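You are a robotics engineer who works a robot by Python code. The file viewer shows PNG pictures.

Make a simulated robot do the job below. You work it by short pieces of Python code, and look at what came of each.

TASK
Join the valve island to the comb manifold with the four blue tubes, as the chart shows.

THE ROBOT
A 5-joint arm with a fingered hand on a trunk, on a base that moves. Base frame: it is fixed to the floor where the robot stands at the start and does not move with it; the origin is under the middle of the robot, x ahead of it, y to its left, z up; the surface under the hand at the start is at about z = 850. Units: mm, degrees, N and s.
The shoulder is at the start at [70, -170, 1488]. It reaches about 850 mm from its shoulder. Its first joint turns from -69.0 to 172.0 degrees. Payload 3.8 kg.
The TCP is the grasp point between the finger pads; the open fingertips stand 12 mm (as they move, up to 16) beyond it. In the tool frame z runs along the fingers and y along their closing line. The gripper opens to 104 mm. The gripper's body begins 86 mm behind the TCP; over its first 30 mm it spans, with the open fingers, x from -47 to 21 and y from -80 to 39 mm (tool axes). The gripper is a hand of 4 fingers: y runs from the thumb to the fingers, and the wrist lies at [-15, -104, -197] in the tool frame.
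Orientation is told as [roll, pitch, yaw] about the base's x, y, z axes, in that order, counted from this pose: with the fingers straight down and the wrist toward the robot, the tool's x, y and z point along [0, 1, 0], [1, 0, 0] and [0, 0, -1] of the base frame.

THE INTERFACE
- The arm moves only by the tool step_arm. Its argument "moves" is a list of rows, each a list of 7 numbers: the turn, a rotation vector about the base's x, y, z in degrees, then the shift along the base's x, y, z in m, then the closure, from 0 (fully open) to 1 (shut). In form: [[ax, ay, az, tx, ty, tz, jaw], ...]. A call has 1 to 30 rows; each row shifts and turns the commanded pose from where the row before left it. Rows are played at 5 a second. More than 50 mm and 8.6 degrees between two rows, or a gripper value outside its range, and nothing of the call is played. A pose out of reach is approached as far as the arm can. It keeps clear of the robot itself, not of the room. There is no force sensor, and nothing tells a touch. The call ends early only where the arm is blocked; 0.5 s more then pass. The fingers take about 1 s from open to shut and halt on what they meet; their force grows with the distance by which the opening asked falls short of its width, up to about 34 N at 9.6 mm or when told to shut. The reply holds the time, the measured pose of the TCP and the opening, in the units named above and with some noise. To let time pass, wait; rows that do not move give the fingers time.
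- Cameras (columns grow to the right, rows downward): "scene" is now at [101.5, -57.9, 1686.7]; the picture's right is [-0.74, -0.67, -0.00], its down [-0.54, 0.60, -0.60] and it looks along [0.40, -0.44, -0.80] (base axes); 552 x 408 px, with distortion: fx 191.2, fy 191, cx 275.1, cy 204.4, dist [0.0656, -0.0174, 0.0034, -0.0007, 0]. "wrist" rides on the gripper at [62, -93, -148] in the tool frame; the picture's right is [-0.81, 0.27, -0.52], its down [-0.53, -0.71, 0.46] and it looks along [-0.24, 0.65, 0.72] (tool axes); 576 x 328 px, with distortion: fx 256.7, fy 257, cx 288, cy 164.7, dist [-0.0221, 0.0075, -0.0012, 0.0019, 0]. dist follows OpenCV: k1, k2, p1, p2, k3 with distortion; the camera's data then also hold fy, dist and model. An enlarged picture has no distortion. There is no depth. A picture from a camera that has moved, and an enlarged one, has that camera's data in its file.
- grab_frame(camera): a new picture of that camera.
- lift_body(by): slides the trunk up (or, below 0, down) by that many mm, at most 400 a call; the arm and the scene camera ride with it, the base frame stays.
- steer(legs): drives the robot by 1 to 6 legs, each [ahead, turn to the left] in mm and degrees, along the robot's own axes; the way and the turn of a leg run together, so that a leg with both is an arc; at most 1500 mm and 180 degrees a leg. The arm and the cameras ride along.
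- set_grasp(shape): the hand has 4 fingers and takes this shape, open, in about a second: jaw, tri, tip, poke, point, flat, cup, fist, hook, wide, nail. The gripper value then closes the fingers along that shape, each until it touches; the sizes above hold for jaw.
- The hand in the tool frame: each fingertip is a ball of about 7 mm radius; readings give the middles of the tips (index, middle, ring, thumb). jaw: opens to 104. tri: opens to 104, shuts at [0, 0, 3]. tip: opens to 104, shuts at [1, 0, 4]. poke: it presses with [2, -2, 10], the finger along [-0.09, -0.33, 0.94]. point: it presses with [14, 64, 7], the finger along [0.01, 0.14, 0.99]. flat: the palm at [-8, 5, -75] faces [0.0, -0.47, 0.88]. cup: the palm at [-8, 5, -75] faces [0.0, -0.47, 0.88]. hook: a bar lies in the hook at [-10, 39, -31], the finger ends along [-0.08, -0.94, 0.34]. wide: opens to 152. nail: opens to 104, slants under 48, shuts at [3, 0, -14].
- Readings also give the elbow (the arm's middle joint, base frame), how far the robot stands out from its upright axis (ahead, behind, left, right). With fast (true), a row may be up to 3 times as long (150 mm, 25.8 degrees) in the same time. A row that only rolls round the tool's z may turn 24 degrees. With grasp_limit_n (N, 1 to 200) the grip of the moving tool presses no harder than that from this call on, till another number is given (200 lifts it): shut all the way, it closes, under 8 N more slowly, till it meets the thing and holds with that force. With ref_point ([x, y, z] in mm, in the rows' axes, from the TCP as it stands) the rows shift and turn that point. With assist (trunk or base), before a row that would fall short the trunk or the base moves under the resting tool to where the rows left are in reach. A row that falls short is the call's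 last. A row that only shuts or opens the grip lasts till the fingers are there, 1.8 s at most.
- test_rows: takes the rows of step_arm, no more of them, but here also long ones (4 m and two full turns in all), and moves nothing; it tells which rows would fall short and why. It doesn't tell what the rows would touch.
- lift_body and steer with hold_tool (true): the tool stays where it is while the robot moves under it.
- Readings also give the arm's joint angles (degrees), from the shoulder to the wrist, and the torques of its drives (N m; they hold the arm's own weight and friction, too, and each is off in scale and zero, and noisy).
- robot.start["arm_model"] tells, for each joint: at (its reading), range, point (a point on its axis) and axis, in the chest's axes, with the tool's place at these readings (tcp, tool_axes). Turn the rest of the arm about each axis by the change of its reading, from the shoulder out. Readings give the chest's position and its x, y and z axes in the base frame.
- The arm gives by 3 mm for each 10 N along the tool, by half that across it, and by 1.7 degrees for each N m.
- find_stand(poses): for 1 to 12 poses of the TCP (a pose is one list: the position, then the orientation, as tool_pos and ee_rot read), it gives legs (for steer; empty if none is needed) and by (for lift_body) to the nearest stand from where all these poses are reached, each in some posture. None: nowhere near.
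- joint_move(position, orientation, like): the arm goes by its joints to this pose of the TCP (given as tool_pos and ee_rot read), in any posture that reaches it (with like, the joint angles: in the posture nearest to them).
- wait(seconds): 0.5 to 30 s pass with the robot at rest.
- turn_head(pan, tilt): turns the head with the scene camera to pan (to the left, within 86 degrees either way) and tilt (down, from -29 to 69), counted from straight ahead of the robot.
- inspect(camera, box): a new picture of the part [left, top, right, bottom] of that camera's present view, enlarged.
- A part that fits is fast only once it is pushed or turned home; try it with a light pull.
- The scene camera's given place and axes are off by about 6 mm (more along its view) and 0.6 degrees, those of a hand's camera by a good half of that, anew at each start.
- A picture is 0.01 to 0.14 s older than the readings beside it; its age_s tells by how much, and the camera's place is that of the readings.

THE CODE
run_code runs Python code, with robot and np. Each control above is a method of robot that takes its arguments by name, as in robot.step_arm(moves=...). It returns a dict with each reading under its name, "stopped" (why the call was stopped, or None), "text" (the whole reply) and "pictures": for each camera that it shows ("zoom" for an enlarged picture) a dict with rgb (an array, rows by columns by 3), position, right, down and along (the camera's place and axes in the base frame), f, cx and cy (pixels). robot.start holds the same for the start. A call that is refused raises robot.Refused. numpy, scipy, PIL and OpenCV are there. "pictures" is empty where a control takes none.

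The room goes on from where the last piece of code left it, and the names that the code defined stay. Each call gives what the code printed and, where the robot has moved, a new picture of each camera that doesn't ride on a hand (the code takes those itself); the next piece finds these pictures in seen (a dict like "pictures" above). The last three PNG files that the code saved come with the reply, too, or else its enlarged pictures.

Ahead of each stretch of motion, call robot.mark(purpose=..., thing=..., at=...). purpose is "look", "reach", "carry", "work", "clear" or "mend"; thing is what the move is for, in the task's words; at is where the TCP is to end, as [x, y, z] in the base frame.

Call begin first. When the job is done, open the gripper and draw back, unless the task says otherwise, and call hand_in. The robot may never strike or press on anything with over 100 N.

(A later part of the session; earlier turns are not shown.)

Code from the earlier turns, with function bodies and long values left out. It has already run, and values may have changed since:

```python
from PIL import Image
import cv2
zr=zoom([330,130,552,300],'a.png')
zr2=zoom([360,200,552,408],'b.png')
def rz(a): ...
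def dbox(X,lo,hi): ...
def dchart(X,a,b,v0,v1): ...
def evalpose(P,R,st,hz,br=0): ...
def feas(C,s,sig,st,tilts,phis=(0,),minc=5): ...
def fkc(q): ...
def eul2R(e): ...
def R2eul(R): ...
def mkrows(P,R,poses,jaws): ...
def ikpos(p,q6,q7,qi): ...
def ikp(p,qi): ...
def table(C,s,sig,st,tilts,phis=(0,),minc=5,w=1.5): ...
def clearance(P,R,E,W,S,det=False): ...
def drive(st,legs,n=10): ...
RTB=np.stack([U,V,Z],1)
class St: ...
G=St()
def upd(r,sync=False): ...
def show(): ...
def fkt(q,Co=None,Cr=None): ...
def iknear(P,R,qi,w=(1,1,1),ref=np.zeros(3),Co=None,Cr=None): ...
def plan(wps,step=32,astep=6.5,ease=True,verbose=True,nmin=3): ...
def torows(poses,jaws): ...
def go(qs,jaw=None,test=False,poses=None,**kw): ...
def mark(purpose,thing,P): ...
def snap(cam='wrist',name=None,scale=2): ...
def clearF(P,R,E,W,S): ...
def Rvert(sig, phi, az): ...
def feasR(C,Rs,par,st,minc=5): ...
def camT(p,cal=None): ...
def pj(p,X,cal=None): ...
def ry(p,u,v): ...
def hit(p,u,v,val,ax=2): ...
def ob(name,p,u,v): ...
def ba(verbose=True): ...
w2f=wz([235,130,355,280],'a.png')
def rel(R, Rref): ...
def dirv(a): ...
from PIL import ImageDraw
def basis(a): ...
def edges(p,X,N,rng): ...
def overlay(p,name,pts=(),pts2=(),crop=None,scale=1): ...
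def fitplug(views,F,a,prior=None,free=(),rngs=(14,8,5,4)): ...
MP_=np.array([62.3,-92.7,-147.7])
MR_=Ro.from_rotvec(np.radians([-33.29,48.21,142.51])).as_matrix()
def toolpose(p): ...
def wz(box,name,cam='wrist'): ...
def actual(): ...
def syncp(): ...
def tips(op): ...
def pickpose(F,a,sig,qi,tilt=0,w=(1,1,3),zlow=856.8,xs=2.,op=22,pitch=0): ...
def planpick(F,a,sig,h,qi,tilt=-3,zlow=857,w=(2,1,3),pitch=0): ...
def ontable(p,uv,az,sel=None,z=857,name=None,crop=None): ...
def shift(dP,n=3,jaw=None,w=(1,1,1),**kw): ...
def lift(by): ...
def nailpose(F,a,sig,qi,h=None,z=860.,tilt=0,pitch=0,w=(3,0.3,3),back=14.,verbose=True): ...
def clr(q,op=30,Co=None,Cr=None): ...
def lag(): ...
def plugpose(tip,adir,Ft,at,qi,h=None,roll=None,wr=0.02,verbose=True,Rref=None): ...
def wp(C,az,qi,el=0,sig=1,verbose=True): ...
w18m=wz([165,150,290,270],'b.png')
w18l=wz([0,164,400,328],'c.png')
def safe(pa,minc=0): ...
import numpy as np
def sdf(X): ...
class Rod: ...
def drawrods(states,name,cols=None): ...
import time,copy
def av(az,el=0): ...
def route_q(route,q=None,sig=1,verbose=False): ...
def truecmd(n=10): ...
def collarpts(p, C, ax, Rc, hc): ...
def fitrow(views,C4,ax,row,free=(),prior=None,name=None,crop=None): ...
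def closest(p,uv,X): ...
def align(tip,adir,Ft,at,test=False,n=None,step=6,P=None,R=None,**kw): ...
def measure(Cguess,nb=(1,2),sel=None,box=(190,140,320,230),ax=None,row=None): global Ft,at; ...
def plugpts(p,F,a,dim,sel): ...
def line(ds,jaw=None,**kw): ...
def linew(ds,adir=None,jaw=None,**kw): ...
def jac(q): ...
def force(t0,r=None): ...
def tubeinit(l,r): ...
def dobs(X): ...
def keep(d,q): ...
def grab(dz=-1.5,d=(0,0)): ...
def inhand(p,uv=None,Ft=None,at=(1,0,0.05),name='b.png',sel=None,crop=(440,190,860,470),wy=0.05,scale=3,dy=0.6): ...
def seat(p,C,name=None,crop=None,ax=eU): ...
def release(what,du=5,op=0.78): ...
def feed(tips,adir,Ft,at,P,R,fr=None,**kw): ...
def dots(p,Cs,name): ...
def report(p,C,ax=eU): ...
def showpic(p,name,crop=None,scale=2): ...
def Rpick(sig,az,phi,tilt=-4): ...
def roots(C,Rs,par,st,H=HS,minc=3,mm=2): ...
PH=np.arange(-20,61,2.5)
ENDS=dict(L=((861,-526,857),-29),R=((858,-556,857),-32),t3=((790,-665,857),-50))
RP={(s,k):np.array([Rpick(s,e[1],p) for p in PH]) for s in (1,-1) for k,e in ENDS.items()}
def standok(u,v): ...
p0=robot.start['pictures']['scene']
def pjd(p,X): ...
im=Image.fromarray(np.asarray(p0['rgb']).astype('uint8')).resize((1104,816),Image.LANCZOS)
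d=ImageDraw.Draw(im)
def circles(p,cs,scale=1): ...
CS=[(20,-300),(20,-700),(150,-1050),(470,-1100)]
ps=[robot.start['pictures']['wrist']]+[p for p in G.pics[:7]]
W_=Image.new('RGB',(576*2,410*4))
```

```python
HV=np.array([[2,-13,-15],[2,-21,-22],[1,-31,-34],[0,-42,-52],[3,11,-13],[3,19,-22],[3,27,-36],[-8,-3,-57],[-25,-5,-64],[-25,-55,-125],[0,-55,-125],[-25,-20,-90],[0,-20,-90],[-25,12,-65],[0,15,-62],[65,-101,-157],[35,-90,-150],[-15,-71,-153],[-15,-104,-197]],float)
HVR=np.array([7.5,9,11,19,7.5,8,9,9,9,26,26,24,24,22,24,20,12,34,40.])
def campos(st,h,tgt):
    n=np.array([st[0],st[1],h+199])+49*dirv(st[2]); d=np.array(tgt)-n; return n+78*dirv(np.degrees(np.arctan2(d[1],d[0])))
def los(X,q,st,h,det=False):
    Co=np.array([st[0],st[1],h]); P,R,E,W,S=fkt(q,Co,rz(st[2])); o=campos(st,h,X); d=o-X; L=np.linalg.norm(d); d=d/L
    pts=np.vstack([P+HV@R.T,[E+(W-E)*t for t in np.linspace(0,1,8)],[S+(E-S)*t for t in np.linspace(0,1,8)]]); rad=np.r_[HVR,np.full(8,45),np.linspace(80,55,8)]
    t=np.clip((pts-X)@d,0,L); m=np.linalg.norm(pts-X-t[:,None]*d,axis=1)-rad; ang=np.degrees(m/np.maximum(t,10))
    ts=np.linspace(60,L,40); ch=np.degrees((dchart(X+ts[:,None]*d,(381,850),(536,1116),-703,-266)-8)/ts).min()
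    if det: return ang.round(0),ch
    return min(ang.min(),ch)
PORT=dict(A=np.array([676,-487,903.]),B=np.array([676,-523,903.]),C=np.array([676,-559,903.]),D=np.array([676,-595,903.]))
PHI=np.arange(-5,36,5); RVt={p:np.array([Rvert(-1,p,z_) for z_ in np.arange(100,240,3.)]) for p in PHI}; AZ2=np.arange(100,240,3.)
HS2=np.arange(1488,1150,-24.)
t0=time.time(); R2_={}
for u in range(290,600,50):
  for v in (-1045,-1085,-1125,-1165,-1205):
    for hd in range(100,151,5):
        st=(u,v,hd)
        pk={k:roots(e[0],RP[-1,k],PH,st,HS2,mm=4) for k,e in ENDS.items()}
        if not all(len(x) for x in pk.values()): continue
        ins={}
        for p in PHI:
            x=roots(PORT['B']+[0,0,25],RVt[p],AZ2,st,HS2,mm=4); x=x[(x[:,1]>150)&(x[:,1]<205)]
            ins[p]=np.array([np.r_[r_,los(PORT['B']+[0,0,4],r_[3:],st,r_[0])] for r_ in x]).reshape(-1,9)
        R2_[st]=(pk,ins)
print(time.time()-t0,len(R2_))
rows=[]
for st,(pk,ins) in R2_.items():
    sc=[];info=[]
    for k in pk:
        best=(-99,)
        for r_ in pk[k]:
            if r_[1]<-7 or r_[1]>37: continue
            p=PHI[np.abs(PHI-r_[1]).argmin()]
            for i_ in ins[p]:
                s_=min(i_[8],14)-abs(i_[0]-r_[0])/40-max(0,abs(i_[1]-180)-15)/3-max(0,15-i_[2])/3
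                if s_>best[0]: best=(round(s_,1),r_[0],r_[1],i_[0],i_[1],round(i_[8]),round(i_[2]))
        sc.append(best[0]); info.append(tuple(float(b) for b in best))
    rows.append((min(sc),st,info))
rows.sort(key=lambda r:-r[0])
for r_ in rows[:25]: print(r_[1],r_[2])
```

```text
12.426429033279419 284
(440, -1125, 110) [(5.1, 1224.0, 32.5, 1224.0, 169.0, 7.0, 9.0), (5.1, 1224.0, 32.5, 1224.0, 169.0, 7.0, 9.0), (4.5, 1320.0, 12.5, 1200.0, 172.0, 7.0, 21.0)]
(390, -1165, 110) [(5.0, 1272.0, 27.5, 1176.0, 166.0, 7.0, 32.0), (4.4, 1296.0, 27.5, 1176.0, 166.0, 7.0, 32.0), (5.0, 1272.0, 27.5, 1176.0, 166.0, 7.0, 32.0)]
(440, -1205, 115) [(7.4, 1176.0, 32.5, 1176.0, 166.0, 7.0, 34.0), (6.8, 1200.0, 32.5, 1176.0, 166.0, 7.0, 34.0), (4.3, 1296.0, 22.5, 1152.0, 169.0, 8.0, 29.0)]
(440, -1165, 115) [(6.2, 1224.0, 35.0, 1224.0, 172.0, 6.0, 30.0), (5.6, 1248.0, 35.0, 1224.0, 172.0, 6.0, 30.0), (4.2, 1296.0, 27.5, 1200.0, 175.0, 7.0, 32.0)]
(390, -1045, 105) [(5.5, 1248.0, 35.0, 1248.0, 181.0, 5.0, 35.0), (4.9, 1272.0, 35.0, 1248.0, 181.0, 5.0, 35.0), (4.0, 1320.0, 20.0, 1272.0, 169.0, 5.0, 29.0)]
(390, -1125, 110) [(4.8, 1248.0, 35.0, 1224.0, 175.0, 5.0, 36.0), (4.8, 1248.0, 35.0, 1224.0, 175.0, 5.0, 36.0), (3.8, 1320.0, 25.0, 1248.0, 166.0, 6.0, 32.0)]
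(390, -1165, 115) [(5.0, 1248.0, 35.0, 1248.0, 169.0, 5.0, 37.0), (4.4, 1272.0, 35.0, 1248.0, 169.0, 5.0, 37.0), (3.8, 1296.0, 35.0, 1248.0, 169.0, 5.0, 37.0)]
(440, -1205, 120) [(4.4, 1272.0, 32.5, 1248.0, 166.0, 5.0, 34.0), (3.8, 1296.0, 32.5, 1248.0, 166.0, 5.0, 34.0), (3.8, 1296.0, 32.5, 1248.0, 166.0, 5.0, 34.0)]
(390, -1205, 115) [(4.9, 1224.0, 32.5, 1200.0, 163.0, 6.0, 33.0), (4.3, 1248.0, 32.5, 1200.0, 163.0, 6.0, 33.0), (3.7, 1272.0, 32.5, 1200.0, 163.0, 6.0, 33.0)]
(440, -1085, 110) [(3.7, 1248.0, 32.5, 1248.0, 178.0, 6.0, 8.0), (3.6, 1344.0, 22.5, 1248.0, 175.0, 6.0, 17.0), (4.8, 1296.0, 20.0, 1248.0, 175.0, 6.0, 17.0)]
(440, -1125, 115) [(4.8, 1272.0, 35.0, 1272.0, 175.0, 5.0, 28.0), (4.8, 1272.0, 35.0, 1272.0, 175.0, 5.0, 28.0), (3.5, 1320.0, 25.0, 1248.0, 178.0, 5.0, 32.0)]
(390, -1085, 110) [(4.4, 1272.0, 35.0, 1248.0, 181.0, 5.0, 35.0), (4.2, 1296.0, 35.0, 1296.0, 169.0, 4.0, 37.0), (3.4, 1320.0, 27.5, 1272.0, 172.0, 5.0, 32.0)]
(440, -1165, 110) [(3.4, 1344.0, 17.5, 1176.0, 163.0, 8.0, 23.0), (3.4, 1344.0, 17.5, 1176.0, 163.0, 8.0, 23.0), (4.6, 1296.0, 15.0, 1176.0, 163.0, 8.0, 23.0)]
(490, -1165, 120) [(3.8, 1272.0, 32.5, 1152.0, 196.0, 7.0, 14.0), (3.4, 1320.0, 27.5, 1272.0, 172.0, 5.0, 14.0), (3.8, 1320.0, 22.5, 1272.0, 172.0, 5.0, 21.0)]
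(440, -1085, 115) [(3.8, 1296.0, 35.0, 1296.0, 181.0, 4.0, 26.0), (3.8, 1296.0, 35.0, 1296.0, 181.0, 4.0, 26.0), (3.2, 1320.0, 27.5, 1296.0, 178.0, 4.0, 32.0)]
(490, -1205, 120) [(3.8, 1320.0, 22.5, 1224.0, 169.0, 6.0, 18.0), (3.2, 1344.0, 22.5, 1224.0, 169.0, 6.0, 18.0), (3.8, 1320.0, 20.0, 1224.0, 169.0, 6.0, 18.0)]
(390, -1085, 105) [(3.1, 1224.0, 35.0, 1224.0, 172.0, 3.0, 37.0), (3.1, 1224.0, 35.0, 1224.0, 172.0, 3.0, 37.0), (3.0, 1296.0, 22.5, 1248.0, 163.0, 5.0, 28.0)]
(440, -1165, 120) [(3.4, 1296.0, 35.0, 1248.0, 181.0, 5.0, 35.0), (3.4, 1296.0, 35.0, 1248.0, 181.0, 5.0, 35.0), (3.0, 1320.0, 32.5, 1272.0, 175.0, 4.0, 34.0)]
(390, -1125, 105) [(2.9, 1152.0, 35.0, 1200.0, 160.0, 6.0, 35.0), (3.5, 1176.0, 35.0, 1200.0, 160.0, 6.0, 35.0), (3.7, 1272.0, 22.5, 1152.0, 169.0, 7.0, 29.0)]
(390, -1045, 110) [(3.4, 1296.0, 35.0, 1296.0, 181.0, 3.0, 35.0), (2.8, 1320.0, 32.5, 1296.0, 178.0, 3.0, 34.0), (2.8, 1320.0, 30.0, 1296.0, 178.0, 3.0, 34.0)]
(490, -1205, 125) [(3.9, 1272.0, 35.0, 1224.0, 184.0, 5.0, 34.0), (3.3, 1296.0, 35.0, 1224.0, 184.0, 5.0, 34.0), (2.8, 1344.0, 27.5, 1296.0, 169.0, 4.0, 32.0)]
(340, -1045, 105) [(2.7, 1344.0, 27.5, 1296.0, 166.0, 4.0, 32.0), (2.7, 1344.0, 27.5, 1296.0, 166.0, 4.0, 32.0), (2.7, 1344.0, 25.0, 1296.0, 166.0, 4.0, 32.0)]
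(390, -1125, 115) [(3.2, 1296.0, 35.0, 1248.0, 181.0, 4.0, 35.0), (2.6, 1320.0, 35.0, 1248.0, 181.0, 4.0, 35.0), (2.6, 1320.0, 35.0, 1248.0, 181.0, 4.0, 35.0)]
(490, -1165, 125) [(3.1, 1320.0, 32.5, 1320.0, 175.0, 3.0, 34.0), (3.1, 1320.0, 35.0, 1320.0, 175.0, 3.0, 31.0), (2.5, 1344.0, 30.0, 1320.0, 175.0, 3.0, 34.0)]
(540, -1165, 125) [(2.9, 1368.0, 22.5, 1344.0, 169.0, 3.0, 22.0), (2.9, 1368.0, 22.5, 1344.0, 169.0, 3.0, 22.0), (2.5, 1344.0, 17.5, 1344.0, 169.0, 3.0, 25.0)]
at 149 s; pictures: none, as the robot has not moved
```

```python
np.set_printoptions(suppress=True,linewidth=200)
for st in [(440,-1165,115),(390,-1125,110),(390,-1045,105)]:
    pk,ins=R2_[st]; print(st)
    for k in pk: print(k); print(pk[k][pk[k][:,1]>10].round(0))
    for p in (20,30): print(p); print(ins[p].round(0))
showpic(w2f,'a.png',scale=1)
```

```text
(440, -1165, 115)
L
[[1416.   15.   31.   14.   40.   39.  -37.   45.]
 [1392.   18.   30.   11.   42.   48.  -45.   46.]
 [1368.   20.   30.    9.   43.   55.  -52.   45.]
 [1344.   22.   29.    8.   45.   60.  -58.   45.]
 [1320.   25.   28.    7.   47.   65.  -64.   44.]
 [1296.   28.   26.    7.   48.   69.  -69.   42.]
 [1272.   30.   20.    7.   49.   72.  -74.   41.]
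 [1248.   32.   14.    8.   51.   75.  -79.   39.]
 [1224.   35.    7.    9.   52.   78.  -83.   36.]]
R
[[1416.   15.   31.    5.   41.   52.  -45.   53.]
 [1392.   18.   30.    3.   43.   58.  -52.   53.]
 [1368.   20.   30.    2.   45.   64.  -58.   53.]
 [1344.   22.   29.    1.   47.   69.  -64.   52.]
 [1320.   28.   25.    2.   47.   72.  -71.   48.]
 [1296.   30.   19.    2.   49.   76.  -76.   47.]
 [1272.   32.   12.    3.   50.   79.  -81.   45.]
 [1248.   35.    6.    3.   51.   81.  -85.   43.]]
t3
[[1368.   12.   31.  -17.   43.   93.  -81.   83.]
 [1344.   18.   30.  -15.   44.   96.  -89.   78.]
 [1320.   22.   29.  -12.   45.   98.  -97.   74.]
 [1296.   28.   28.   -9.   45.   99. -104.   69.]]
20
[[1344.  151.   24.  -14.   47.   71.   15.  126.   -7.]
 [1320.  154.   25.  -16.   52.   74.   16.  129.   -4.]
 [1296.  157.   26.  -18.   56.   77.   17.  133.   -2.]
 [1272.  160.   27.  -20.   61.   79.   18.  136.   -6.]
 [1248.  166.   29.  -20.   65.   77.   25.  139.    6.]
 [1224.  169.   29.  -22.   70.   78.   27.  142.    2.]
 [1200.  172.   28.  -25.   75.   79.   30.  146.   -5.]
 [1176.  178.   28.  -22.   77.   75.   38.  147.    7.]
 [1152.  181.   27.  -23.   81.   75.   42.  149.    5.]]
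30
[[1296.  154.   30.  -22.   61.   86.    2.  133.   -2.]
 [1272.  157.   31.  -25.   67.   87.    4.  137.  -11.]
 [1248.  163.   32.  -27.   73.   86.   11.  141.  -10.]
 [1224.  169.   29.  -30.   79.   84.   19.  144.   -3.]
 [1200.  175.   31.  -31.   84.   81.   27.  145.    5.]]
(390, -1125, 110)
L
[[1440.   15.   31.   18.   38.   28.  -27.   39.]
 [1416.   18.   30.   12.   40.   42.  -37.   41.]
 [1392.   20.   30.    9.   42.   50.  -44.   42.]
 [1368.   22.   29.    7.   43.   57.  -51.   42.]
 [1344.   25.   28.    6.   45.   63.  -57.   41.]
 [1320.   28.   26.    5.   47.   67.  -62.   40.]
 [1296.   30.   20.    5.   48.   71.  -68.   39.]
 [1272.   32.   14.    5.   50.   75.  -72.   38.]
 [1248.   35.    7.    6.   51.   78.  -77.   36.]]
R
[[1440.   12.   31.    6.   40.   45.  -34.   50.]
 [1416.   15.   31.    3.   42.   53.  -42.   51.]
 [1392.   20.   30.    2.   43.   60.  -50.   49.]
 [1368.   22.   29.    0.   45.   66.  -57.   49.]
 [1344.   25.   28.   -1.   47.   70.  -62.   48.]
 [1320.   28.   25.   -1.   49.   75.  -68.   47.]
 [1296.   30.   19.   -1.   50.   78.  -73.   46.]
 [1272.   32.   12.   -1.   52.   82.  -78.   45.]
 [1248.   35.    6.   -1.   54.   85.  -82.   43.]]
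t3
[[1368.   15.   31.  -19.   45.   94.  -79.   80.]
 [1344.   20.   30.  -18.   46.   97.  -87.   76.]
 [1320.   25.   28.  -15.   47.   99.  -94.   71.]
 [1296.   30.   27.  -13.   47.  101. -101.   66.]]
20
[[1320.  151.   24.  -19.   53.   77.   17.  130.  -17.]
 [1296.  157.   26.  -20.   57.   77.   22.  133.    4.]
 [1272.  160.   27.  -22.   62.   79.   24.  136.   -3.]
 [1248.  166.   29.  -22.   66.   77.   30.  138.    6.]
 [1224.  169.   29.  -24.   71.   78.   33.  142.    3.]
 [1200.  172.   28.  -27.   76.   78.   36.  145.    2.]
 [1176.  178.   28.  -23.   78.   75.   44.  146.    6.]
 [1152.  181.   27.  -25.   82.   74.   47.  148.    6.]]
30
[[1296.  154.   30.  -25.   63.   86.    7.  133.   -5.]
 [1272.  160.   32.  -27.   69.   85.   14.  136.    0.]
 [1248.  166.   34.  -28.   74.   83.   21.  138.    3.]
 [1224.  172.   35.  -28.   78.   81.   29.  140.    5.]]
(390, -1045, 105)
L
[[1440.   12.   31.   -2.   39.   58.  -36.   49.]
 [1416.   15.   31.   -4.   41.   65.  -43.   49.]
 [1392.   18.   30.   -6.   43.   72.  -50.   50.]
 [1368.   20.   30.   -7.   45.   77.  -56.   50.]
 [1344.   25.   28.   -7.   46.   81.  -63.   47.]
 [1320.   28.   26.   -7.   48.   85.  -68.   46.]
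 [1296.   30.   20.   -7.   50.   89.  -74.   45.]
 [1272.   32.   14.   -7.   51.   92.  -78.   44.]
 [1248.   35.    7.   -6.   53.   95.  -83.   42.]]
R
[[1416.   12.   31.  -11.   43.   72.  -45.   58.]
 [1392.   18.   30.  -12.   44.   78.  -54.   56.]
 [1368.   20.   30.  -13.   46.   83.  -59.   56.]
 [1344.   25.   28.  -12.   47.   87.  -67.   53.]
 [1320.   28.   25.  -13.   50.   91.  -72.   53.]
 [1296.   30.   19.  -13.   52.   94.  -78.   52.]
 [1272.   35.    6.  -11.   52.   97.  -84.   47.]]
t3
[[1320.   20.   30.  -28.   48.  113.  -92.   80.]
 [1296.   25.   28.  -25.   49.  115. -100.   75.]]
20
[[1368.  151.   24.  -23.   45.   79.   21.  120.   -8.]
 [1344.  154.   25.  -25.   49.   82.   21.  123.  -10.]
 [1320.  157.   26.  -28.   54.   85.   22.  127.  -11.]
 [1296.  163.   28.  -28.   60.   85.   27.  130.   -5.]
 [1272.  169.   29.  -29.   65.   85.   32.  133.    5.]
 [1248.  175.   28.  -28.   69.   83.   38.  135.    5.]
 [1224.  178.   28.  -31.   75.   85.   40.  138.    3.]
 [1200.  184.   27.  -29.   78.   82.   47.  140.    4.]
 [1176.  190.   25.  -24.   78.   80.   54.  142.    3.]]
30
[[1344.  154.   30.  -28.   54.   90.    9.  122.   -3.]
 [1320.  157.   31.  -31.   60.   92.   10.  126.  -11.]
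 [1296.  163.   33.  -33.   67.   92.   16.  129.   -6.]
 [1272.  172.   35.  -33.   72.   89.   26.  130.    5.]
 [1248.  178.   34.  -33.   77.   87.   32.  132.    5.]]
at 149 s; pictures: a.png
```

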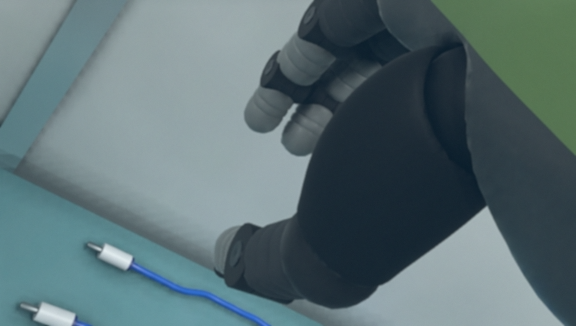

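```python
legsR=[(-330,50),(-420,0),(-644,90),(0,-70)]
tr=drive(G.st,legsR); print(tr[::10].round(0))
FLP=np.array([[u,v,0] for u,v in [(0,-500),(200,-500),(-100,-800),(150,-800),(0,-1100),(250,-1000),(200,-1300),(450,-1000),(450,-1300),(650,-1100)]],float)
def wristvis(q,X,Co=None,Cr=None):
    P,R=fkt(q,Co,Cr)[:2]; o=P+R@MP_; A=R@MR_; d=(X-o)@A; x=288+256.7*d[:,0]/d[:,2]; y=164.7+257*d[:,1]/d[:,2]
    ok=(d[:,2]>0)&(x>5)&(y>5)&(y<323)&(x<570)&((x<258)|(y<88)|((x<290)&(y<205)))
    for i in np.nonzero(ok)[0]:
        pts=o+np.linspace(0.02,0.6,40)[:,None]*(X[i]-o); dd=dobs(pts); ok[i]=dd[:,[0,4]].min()>15
    return ok
rng=np.random.default_rng(0); qn=G.q.copy(); qarr=np.array([-5,50,90,-70,45.]); best=[]
for k in range(30000):
    q=rng.uniform([-62,15,70,-108,0],[20,100,140,20,160]); P,R,E,W,S=fkt(q)
    if min(P[2],W[2]-40,E[2]-60)<1120: continue
    rad=max(np.linalg.norm((x-G.Co)[:2]) for x in (P,W,E))
    if rad>620: continue
    n=wristvis(q,FLP).sum()
    if n>=3: best.append((n,np.abs(q-qn).max()+np.abs(q-qarr).max(),rad,q,P))
best.sort(key=lambda b:-b[0]+b[1]/40)
for b in best[:12]: print(b[0],round(b[1]),round(b[2]),b[3].round(0),b[4].round(0),wristvis(b[3],FLP).astype(int))
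```

```text
[[  158.     9.    40.]
 [   24.  -282.    90.]
 [   26.  -702.    90.]
 [  439. -1110.   180.]
 [  439. -1110.   110.]]
at 149 s; pictures: none, as the robot has not moved
```

```python
p=robot.grab_frame(camera='scene')['pictures']['scene']
circles(p,[(20,-300),(20,-700),(150,-1000),(430,-1110)],2).save('a.png')
ps=[G.pics[i] for i in range(8,len(G.pics))]
W_=Image.new('RGB',(576*2,330*5))
for i,p in enumerate(ps[:10]): W_.paste(circles(p,CS),((i%2)*576,(i//2)*330))
W_.save('b.png')
```

```text
at 149 s; pictures: a.png, b.png
```

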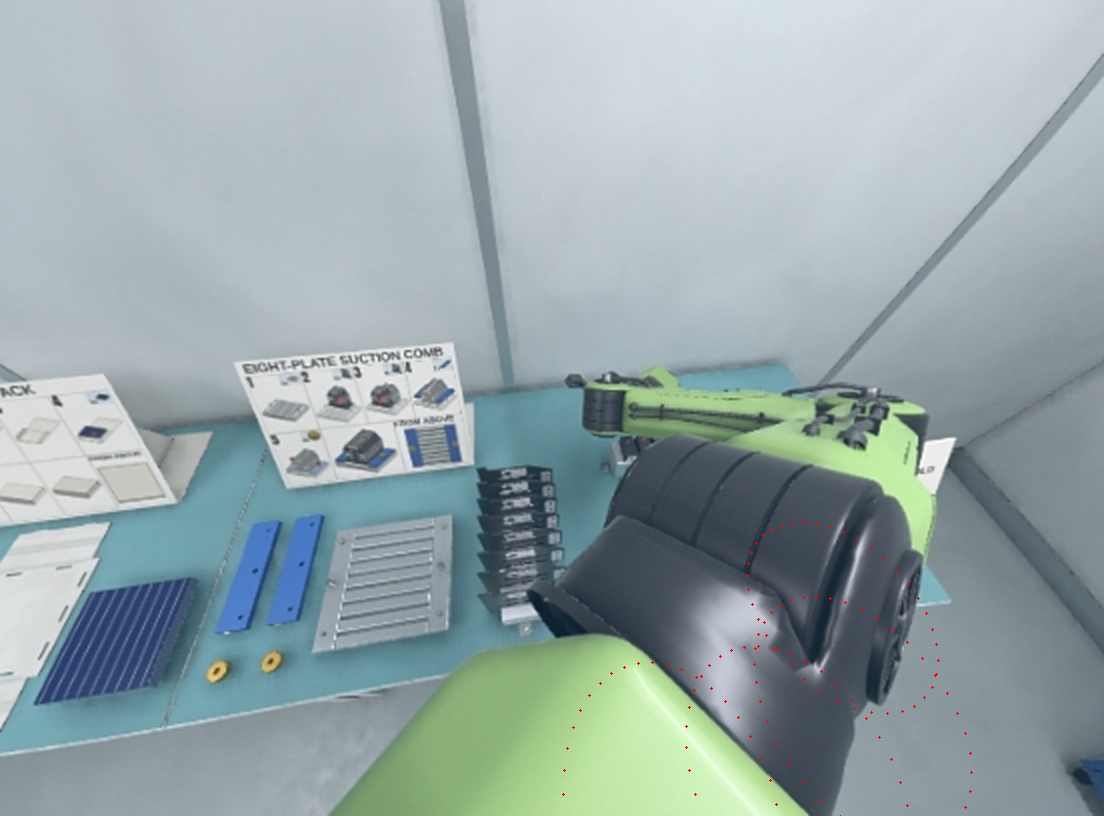

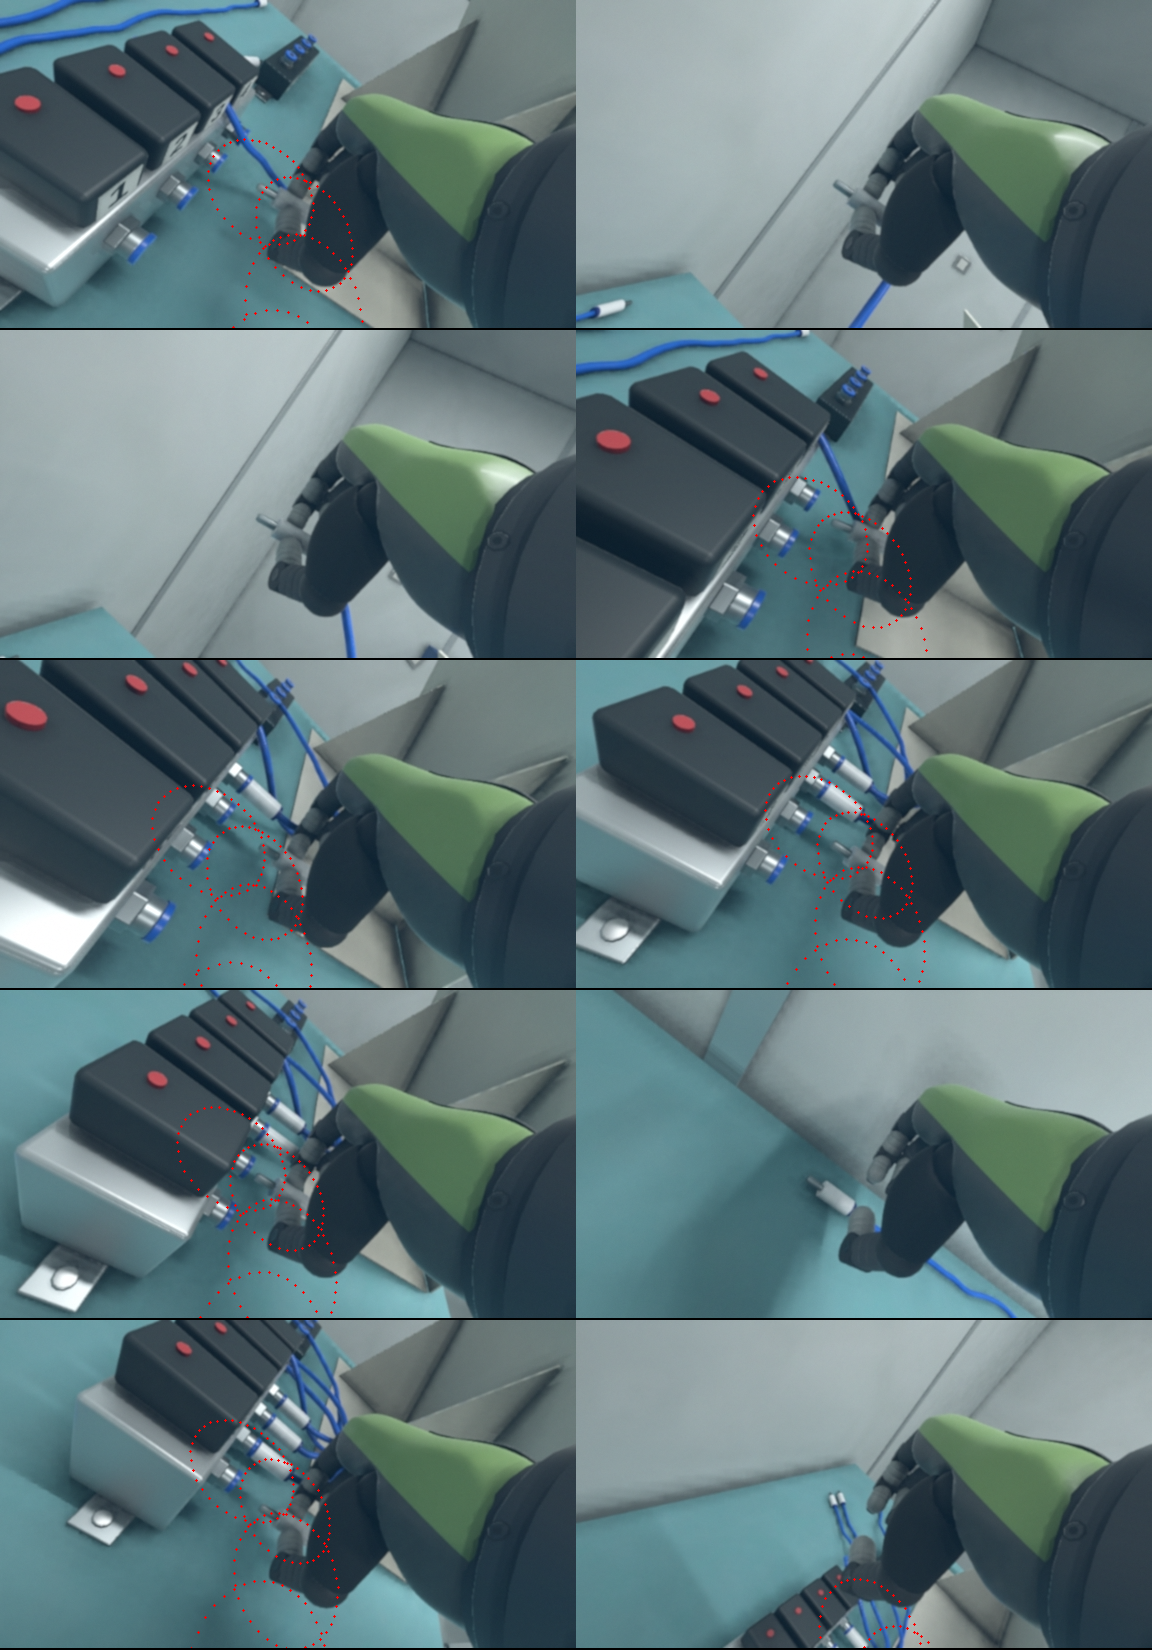

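```python
legsR=[(-400,50),(-350,0),(-644,90),(0,-70)]
tr=drive(G.st,legsR,n=15); print(tr[::15].round(0))
def sweep(q):
    c=[clr(q,22,np.array([s[0],s[1],1488.]),rz(s[2])) for s in tr]; k=int(np.argmin([x[0] for x in c])); Pe=fkt(q,np.array([*tr[-1][:2],1488.]),rz(tr[-1][2]))
    print(q,'min',np.round(c[k],0),'at',k,'| now P',fkt(q)[0].round(0),'E',fkt(q)[2].round(0),'| end P',Pe[0].round(0),'W',Pe[3].round(0),'z',Pe[1][:,2].round(2))
for q in [(-5,50,90,-70,45),(-15,55,105,-75,55),(-20,55,115,-85,60),(-20,55,115,-85,80),(-15,55,110,-80,70),(-25,60,120,-90,80),(-10,55,105,-70,70)]: sweep(np.array(q,float))
```

```text
[[  158.     9.    40.]
 [   -4.  -343.    90.]
 [   -3.  -693.    90.]
 [  410. -1101.   180.]
 [  410. -1101.   110.]]
[ -5.  50.  90. -70.  45.] min [-19.  17.   0.] at 55 | now P [ 852. -178. 1055.] E [ 497. -267. 1267.] | end P [ 823. -513. 1056.] W [ 709. -606. 1224.] z [ 0.46 -0.05 -0.89]
[-15.  55. 105. -75.  55.] min [-8. 20.  0.] at 55 | now P [ 810. -158. 1079.] E [ 484. -301. 1292.] | end P [ 790. -546. 1080.] W [ 682. -652. 1244.] z [ 0.45  0.02 -0.89]
[-20.  55. 115. -85.  60.] min [-7. 20.  0.] at 55 | now P [ 756. -150. 1082.] E [ 471. -312. 1294.] | end P [ 763. -593. 1083.] W [ 653. -689. 1253.] z [ 0.43 -0.03 -0.9 ]
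[-20.  55. 115. -85.  80.] min [-7. 19.  0.] at 56 | now P [ 762. -138. 1083.] E [ 471. -312. 1294.] | end P [ 754. -584. 1083.] W [ 653. -689. 1253.] z [ 0.26  0.07 -0.96]
[-15.  55. 110. -80.  70.] min [-3. 25.  0.] at 30 | now P [ 800. -134. 1094.] E [ 484. -301. 1292.] | end P [ 764. -547. 1095.] W [ 663. -661. 1259.] z [ 0.32  0.09 -0.94]
[-25.  60. 120. -90.  80.] min [-7. 26.  0.] at 55 | now P [ 743. -158. 1100.] E [ 476. -328. 1321.] | end P [ 767. -608. 1101.] W [ 651. -708. 1264.] z [ 0.36  0.03 -0.93]
[-10.  55. 105. -70.  70.] min [-4. 26.  0.] at 56 | now P [ 847. -109. 1112.] E [ 497. -290. 1290.] | end P [ 756. -494. 1113.] W [ 675. -633. 1267.] z [ 0.25  0.23 -0.94]
at 149 s; pictures: none, as the robot has not moved
```

```python
for q in [(-15,66,108,-78,60),(-20,70,112,-82,60),(-20,72,112,-85,55),(-15,70,108,-80,50),(-20,68,115,-78,70),(-25,72,118,-85,70)]: sweep(np.array(q,float))
```

```text
[-15.  66. 108. -78.  60.] min [43. 26.  0.] at 55 | now P [ 851. -172. 1160.] E [ 516. -316. 1346.] | end P [ 817. -512. 1161.] W [ 691. -637. 1298.] z [ 0.55  0.12 -0.83]
[-20.  70. 112. -82.  60.] min [50. 20.  0.] at 28 | now P [ 832. -184. 1168.] E [ 518. -326. 1368.] | end P [ 822. -534. 1168.] W [ 686. -653. 1300.] z [ 0.62  0.09 -0.78]
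[-20.  72. 112. -85.  55.] min [48.  4.  3.] at 60 | now P [ 834. -199. 1184.] E [ 523. -327. 1379.] | end P [ 837. -537. 1185.] W [ 688. -649. 1308.] z [ 0.7   0.05 -0.71]
[-15.  70. 108. -80.  50.] min [54.  4.  3.] at 60 | now P [ 861. -192. 1191.] E [ 526. -319. 1367.] | end P [ 839. -509. 1192.] W [ 697. -630. 1316.] z [ 0.69  0.09 -0.72]
[-20.  68. 115. -78.  70.] min [41. 26.  0.] at 30 | now P [ 824. -142. 1157.] E [ 512. -325. 1358.] | end P [ 779. -527. 1158.] W [ 672. -664. 1299.] z [ 0.46  0.19 -0.87]
[-25.  72. 118. -85.  70.] min [44. 26.  0.] at 30 | now P [ 803. -170. 1162.] E [ 516. -333. 1380.] | end P [ 798. -556. 1163.] W [ 670. -679. 1299.] z [ 0.57  0.11 -0.82]
at 149 s; pictures: none, as the robot has not moved
```

```python
qT=np.array([-20,70,112,-82,60.])
pa=plan([qT],step=40,astep=7.5)
mark('reach','free ends of the blue tubes',fkt(qT)[0])
r=go(pa)
snap('wrist','a.png')
```

```text
rows 12 min clearance [94.7 21.   3. ] at row 11 joint margin 0.5
t 152.1 stopped None | TCP [ 829.6 -184.2 1167.1] cmd [ 832.  -184.1 1167.7] rot err [ 0.1  -0.06 -0.02] | open 21.9 
 q [-20.8  70.4 112.6 -82.3  60.9] tq [ 6.57 15.38  2.53 -0.13  0.01] stand [157.8   8.7  40.3] h 1487.4 
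 tips [[2.4, 18.2, -14.2], [-7.7, -3.9, -46.2], [-25.3, -6.8, -56.3], [1.8, -17.9, -14.8]]
at 152 s; pictures: scene, a.png
```

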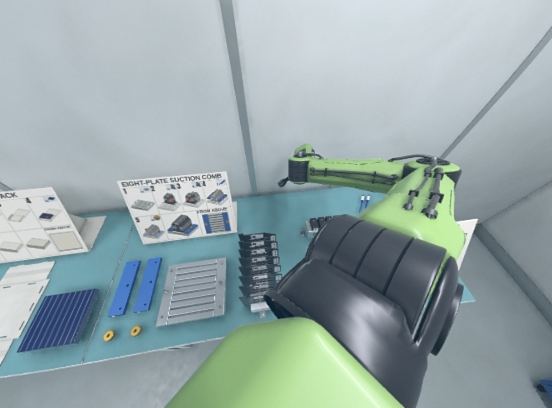

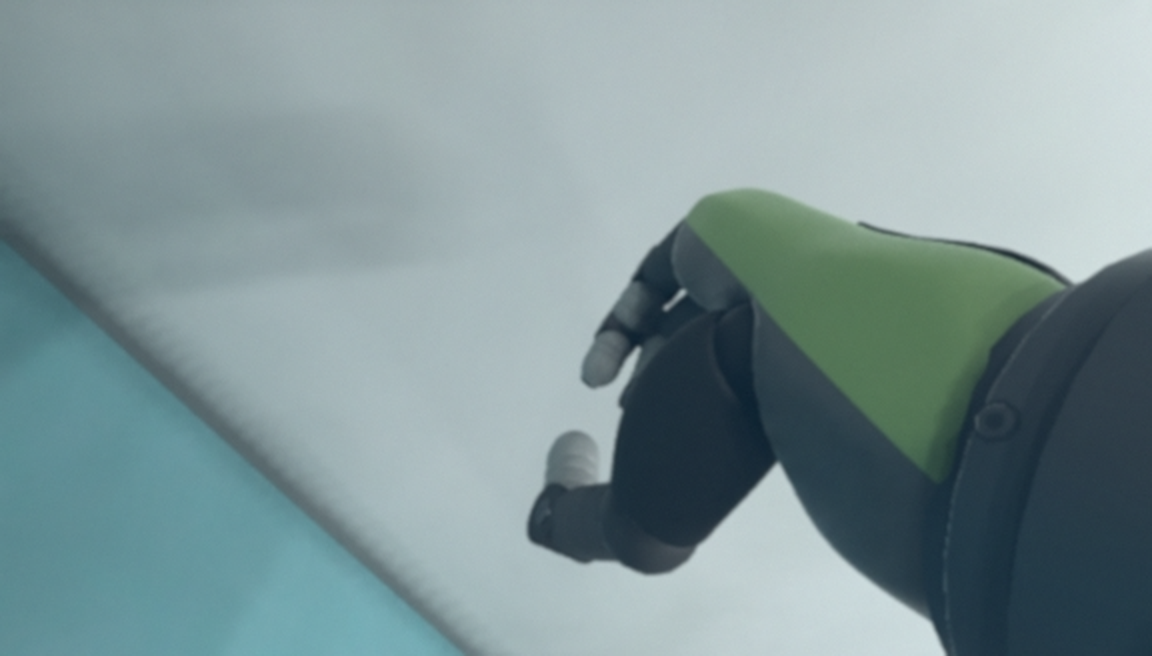

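```python
mark('reach','free ends of the blue tubes',(822,-534,1168))
r=robot.steer(legs=[[-400,50],[-350,0]]); upd(r,True); G.P,G.R=actual(); show(); print(r['text'][:300])
snap('wrist','a.png')
```

```text
t 157.1 stopped None | TCP [ 579.  -311.  1168.2] cmd [ 579.7 -310.1 1167.7] rot err [-0.13  0.02 -0.02] | open 21.9 
 q [-20.6  70.3 112.5 -82.3  60.6] tq [ 5.39 15.9   2.27 -0.03  0.04] stand [  -7.  -691.3   89.2] h 1487.6 
 tips [[2.4, 18.2, -14.2], [-7.7, -3.9, -46.2], [-25.3, -6.8, -56.3], [2.0, -18.7, -15.4]]
time: 157.1
tool_pos: [407.0, -516.1, 1168.2]
ee_rot: [-35.7, -16.6, 31.5]
opening: 21.9
shape: nail
fingertips: [[2.4, 18.2, -14.2], [-7.7, -3.9, -46.2], [-25.3, -6.8, -56.3], [2.0, -18.7, -15.4]]
joint angles: [-20.6, 70.3, 0.0, 112.5, 0.0, -82.3, 60.6]
joint torques: [5.39, 15.9, 0.26, 2.27, -0.0
at 157 s; pictures: scene, a.png
```

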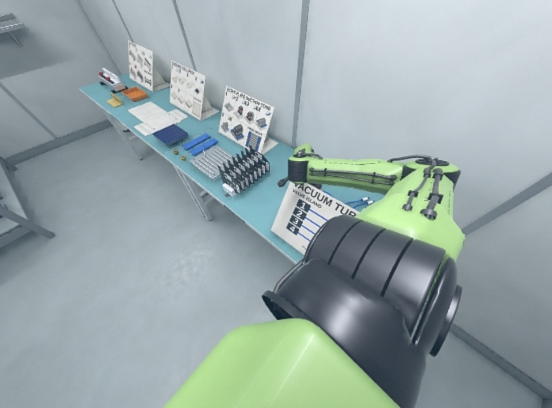

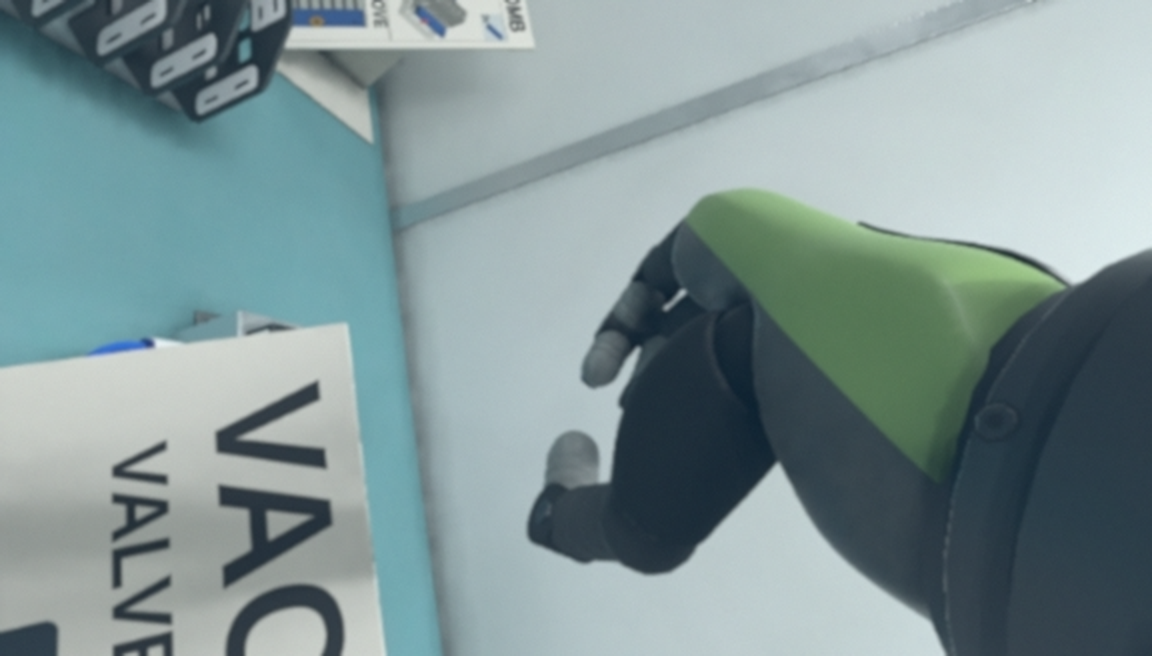

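```python
pw=robot.start['pictures']['wrist']; showpic(pw,'a.png',crop=(0,180,200,328),scale=5)
def rayd(p,x,y):
    K=np.array([[p['f'],0,p['cx']],[0,p.get('fy',p['f']),p['cy']],[0,0,1]]); n=cv2.undistortPoints(np.array([[[x,y]]],float),K,np.array(p['dist'],float))[0,0]
    A=np.stack([p['right'],p['down'],p['along']],1); return np.array(p['position']),A@np.array([n[0],n[1],1])
for zb in (100,200,300):
    out=[]
    for x,y in [(0,228),(35,243),(68,259),(75,290),(76,322)]:
        o,d=rayd(pw,x,y); X=o+d*(zb-o[2])/d[2]; out.append((X[:2].round(0).tolist(),round(np.hypot(*X[:2]))))
    print(zb,out)
print(G.r['stands out'])
```

```text
100 [([265.0, 109.0], 286), ([266.0, 14.0], 266), ([263.0, -85.0], 276), ([200.0, -156.0], 254), ([134.0, -211.0], 250)]
200 [([254.0, 71.0], 264), ([256.0, -15.0], 256), ([253.0, -104.0], 274), ([196.0, -169.0], 259), ([137.0, -218.0], 258)]
300 [([244.0, 32.0], 246), ([245.0, -45.0], 249), ([243.0, -124.0], 273), ([192.0, -181.0], 264), ([139.0, -226.0], 265)]
[445.0, 272.0, 309.0, 605.0]
at 157 s; pictures: a.png
```

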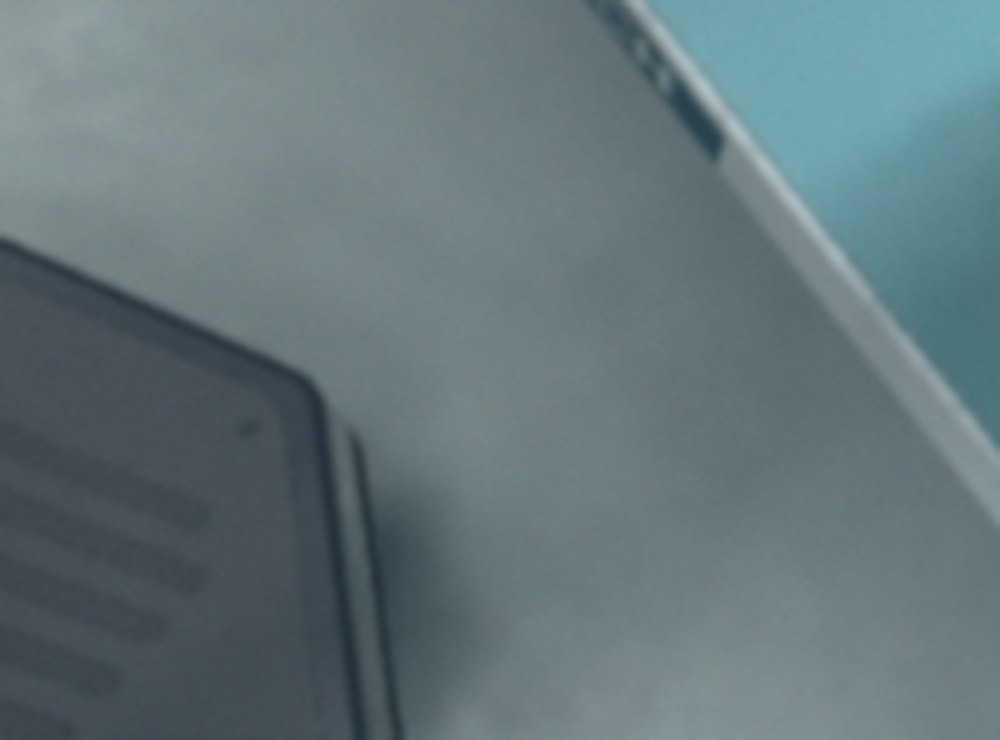

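```python
lg=[[-628,90],[0,-70]]; tr=drive(G.st,lg,n=15); print(tr[::15].round(0)); sweep(G.q)
r=robot.steer(legs=lg); upd(r,True); G.P,G.R=actual(); show(); print(r['text'][:200])
snap('wrist','a.png')
s60=robot.grab_frame(camera='scene')['pictures']['scene']; uv,_=pjd(s60,[[676,-487,903],[861,-526,857],[790,-665,857],[600,-210,880]]); print(uv)
```

```text
[[   -7.  -691.    89.]
 [  387. -1097.   179.]
 [  387. -1097.   109.]]
[-20.6  70.3 112.5 -82.3  60.6] min [50. 26.  0.] at 25 | now P [ 580. -312. 1168.] E [ 483. -641. 1370.] | end P [ 809. -540. 1168.] W [ 671. -657. 1300.] z [ 0.62  0.07 -0.78]
t 164.3 stopped None | TCP [ 801.1 -540.8 1167.1] cmd [ 802.5 -540.5 1166.6] rot err [-0.07  0.07  0.05] | open 21.9 
 q [-20.7  70.4 112.5 -82.3  60.8] tq [ 6.45 15.05  1.93 -0.15 -0.01] stand [  371.1 -1089.6   108.2] h 1488.1 
 tips [[2.4, 18.2, -14.2], [-7.7, -3.9, -46.2], [-25.3, -6.8, -56.3], [2.0, -18.7, -15.4]]
time: 164.3
tool_pos: [519.0, -815.4, 1167.1]
ee_rot: [-35.7, -16.6, 50.5]
opening: 21.9
shape: nail
fingertips: [[2.4, 18.2, -14.2], [-7.7, -3.9, -46.2], [-25.3, -6.8, -56.3], [2.0, -18.7, -15.4]]
jo
[[275.16 207.05]
 [308.32 203.25]
 [313.29 228.56]
 [239.69 181.02]]
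at 164 s; pictures: scene, a.png
```

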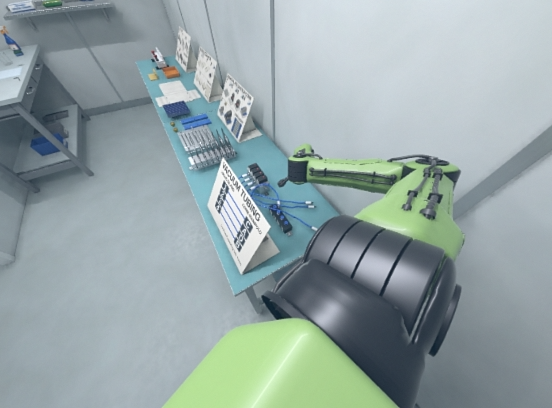

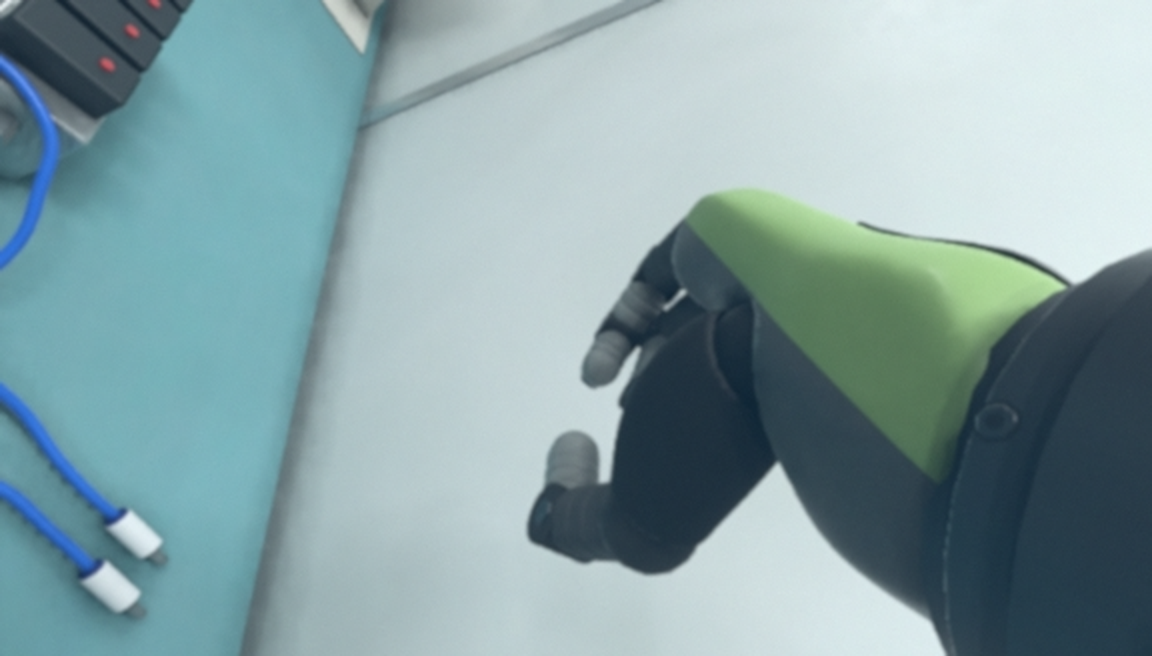

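```python
s61=wz([225,160,325,240],'a.png','scene'); s61b=wz([250,185,320,240],'b.png','scene'); s61c=wz([228,160,288,210],'c.png','scene')
```

```text
at 164 s; pictures: a.png, b.png, c.png
```

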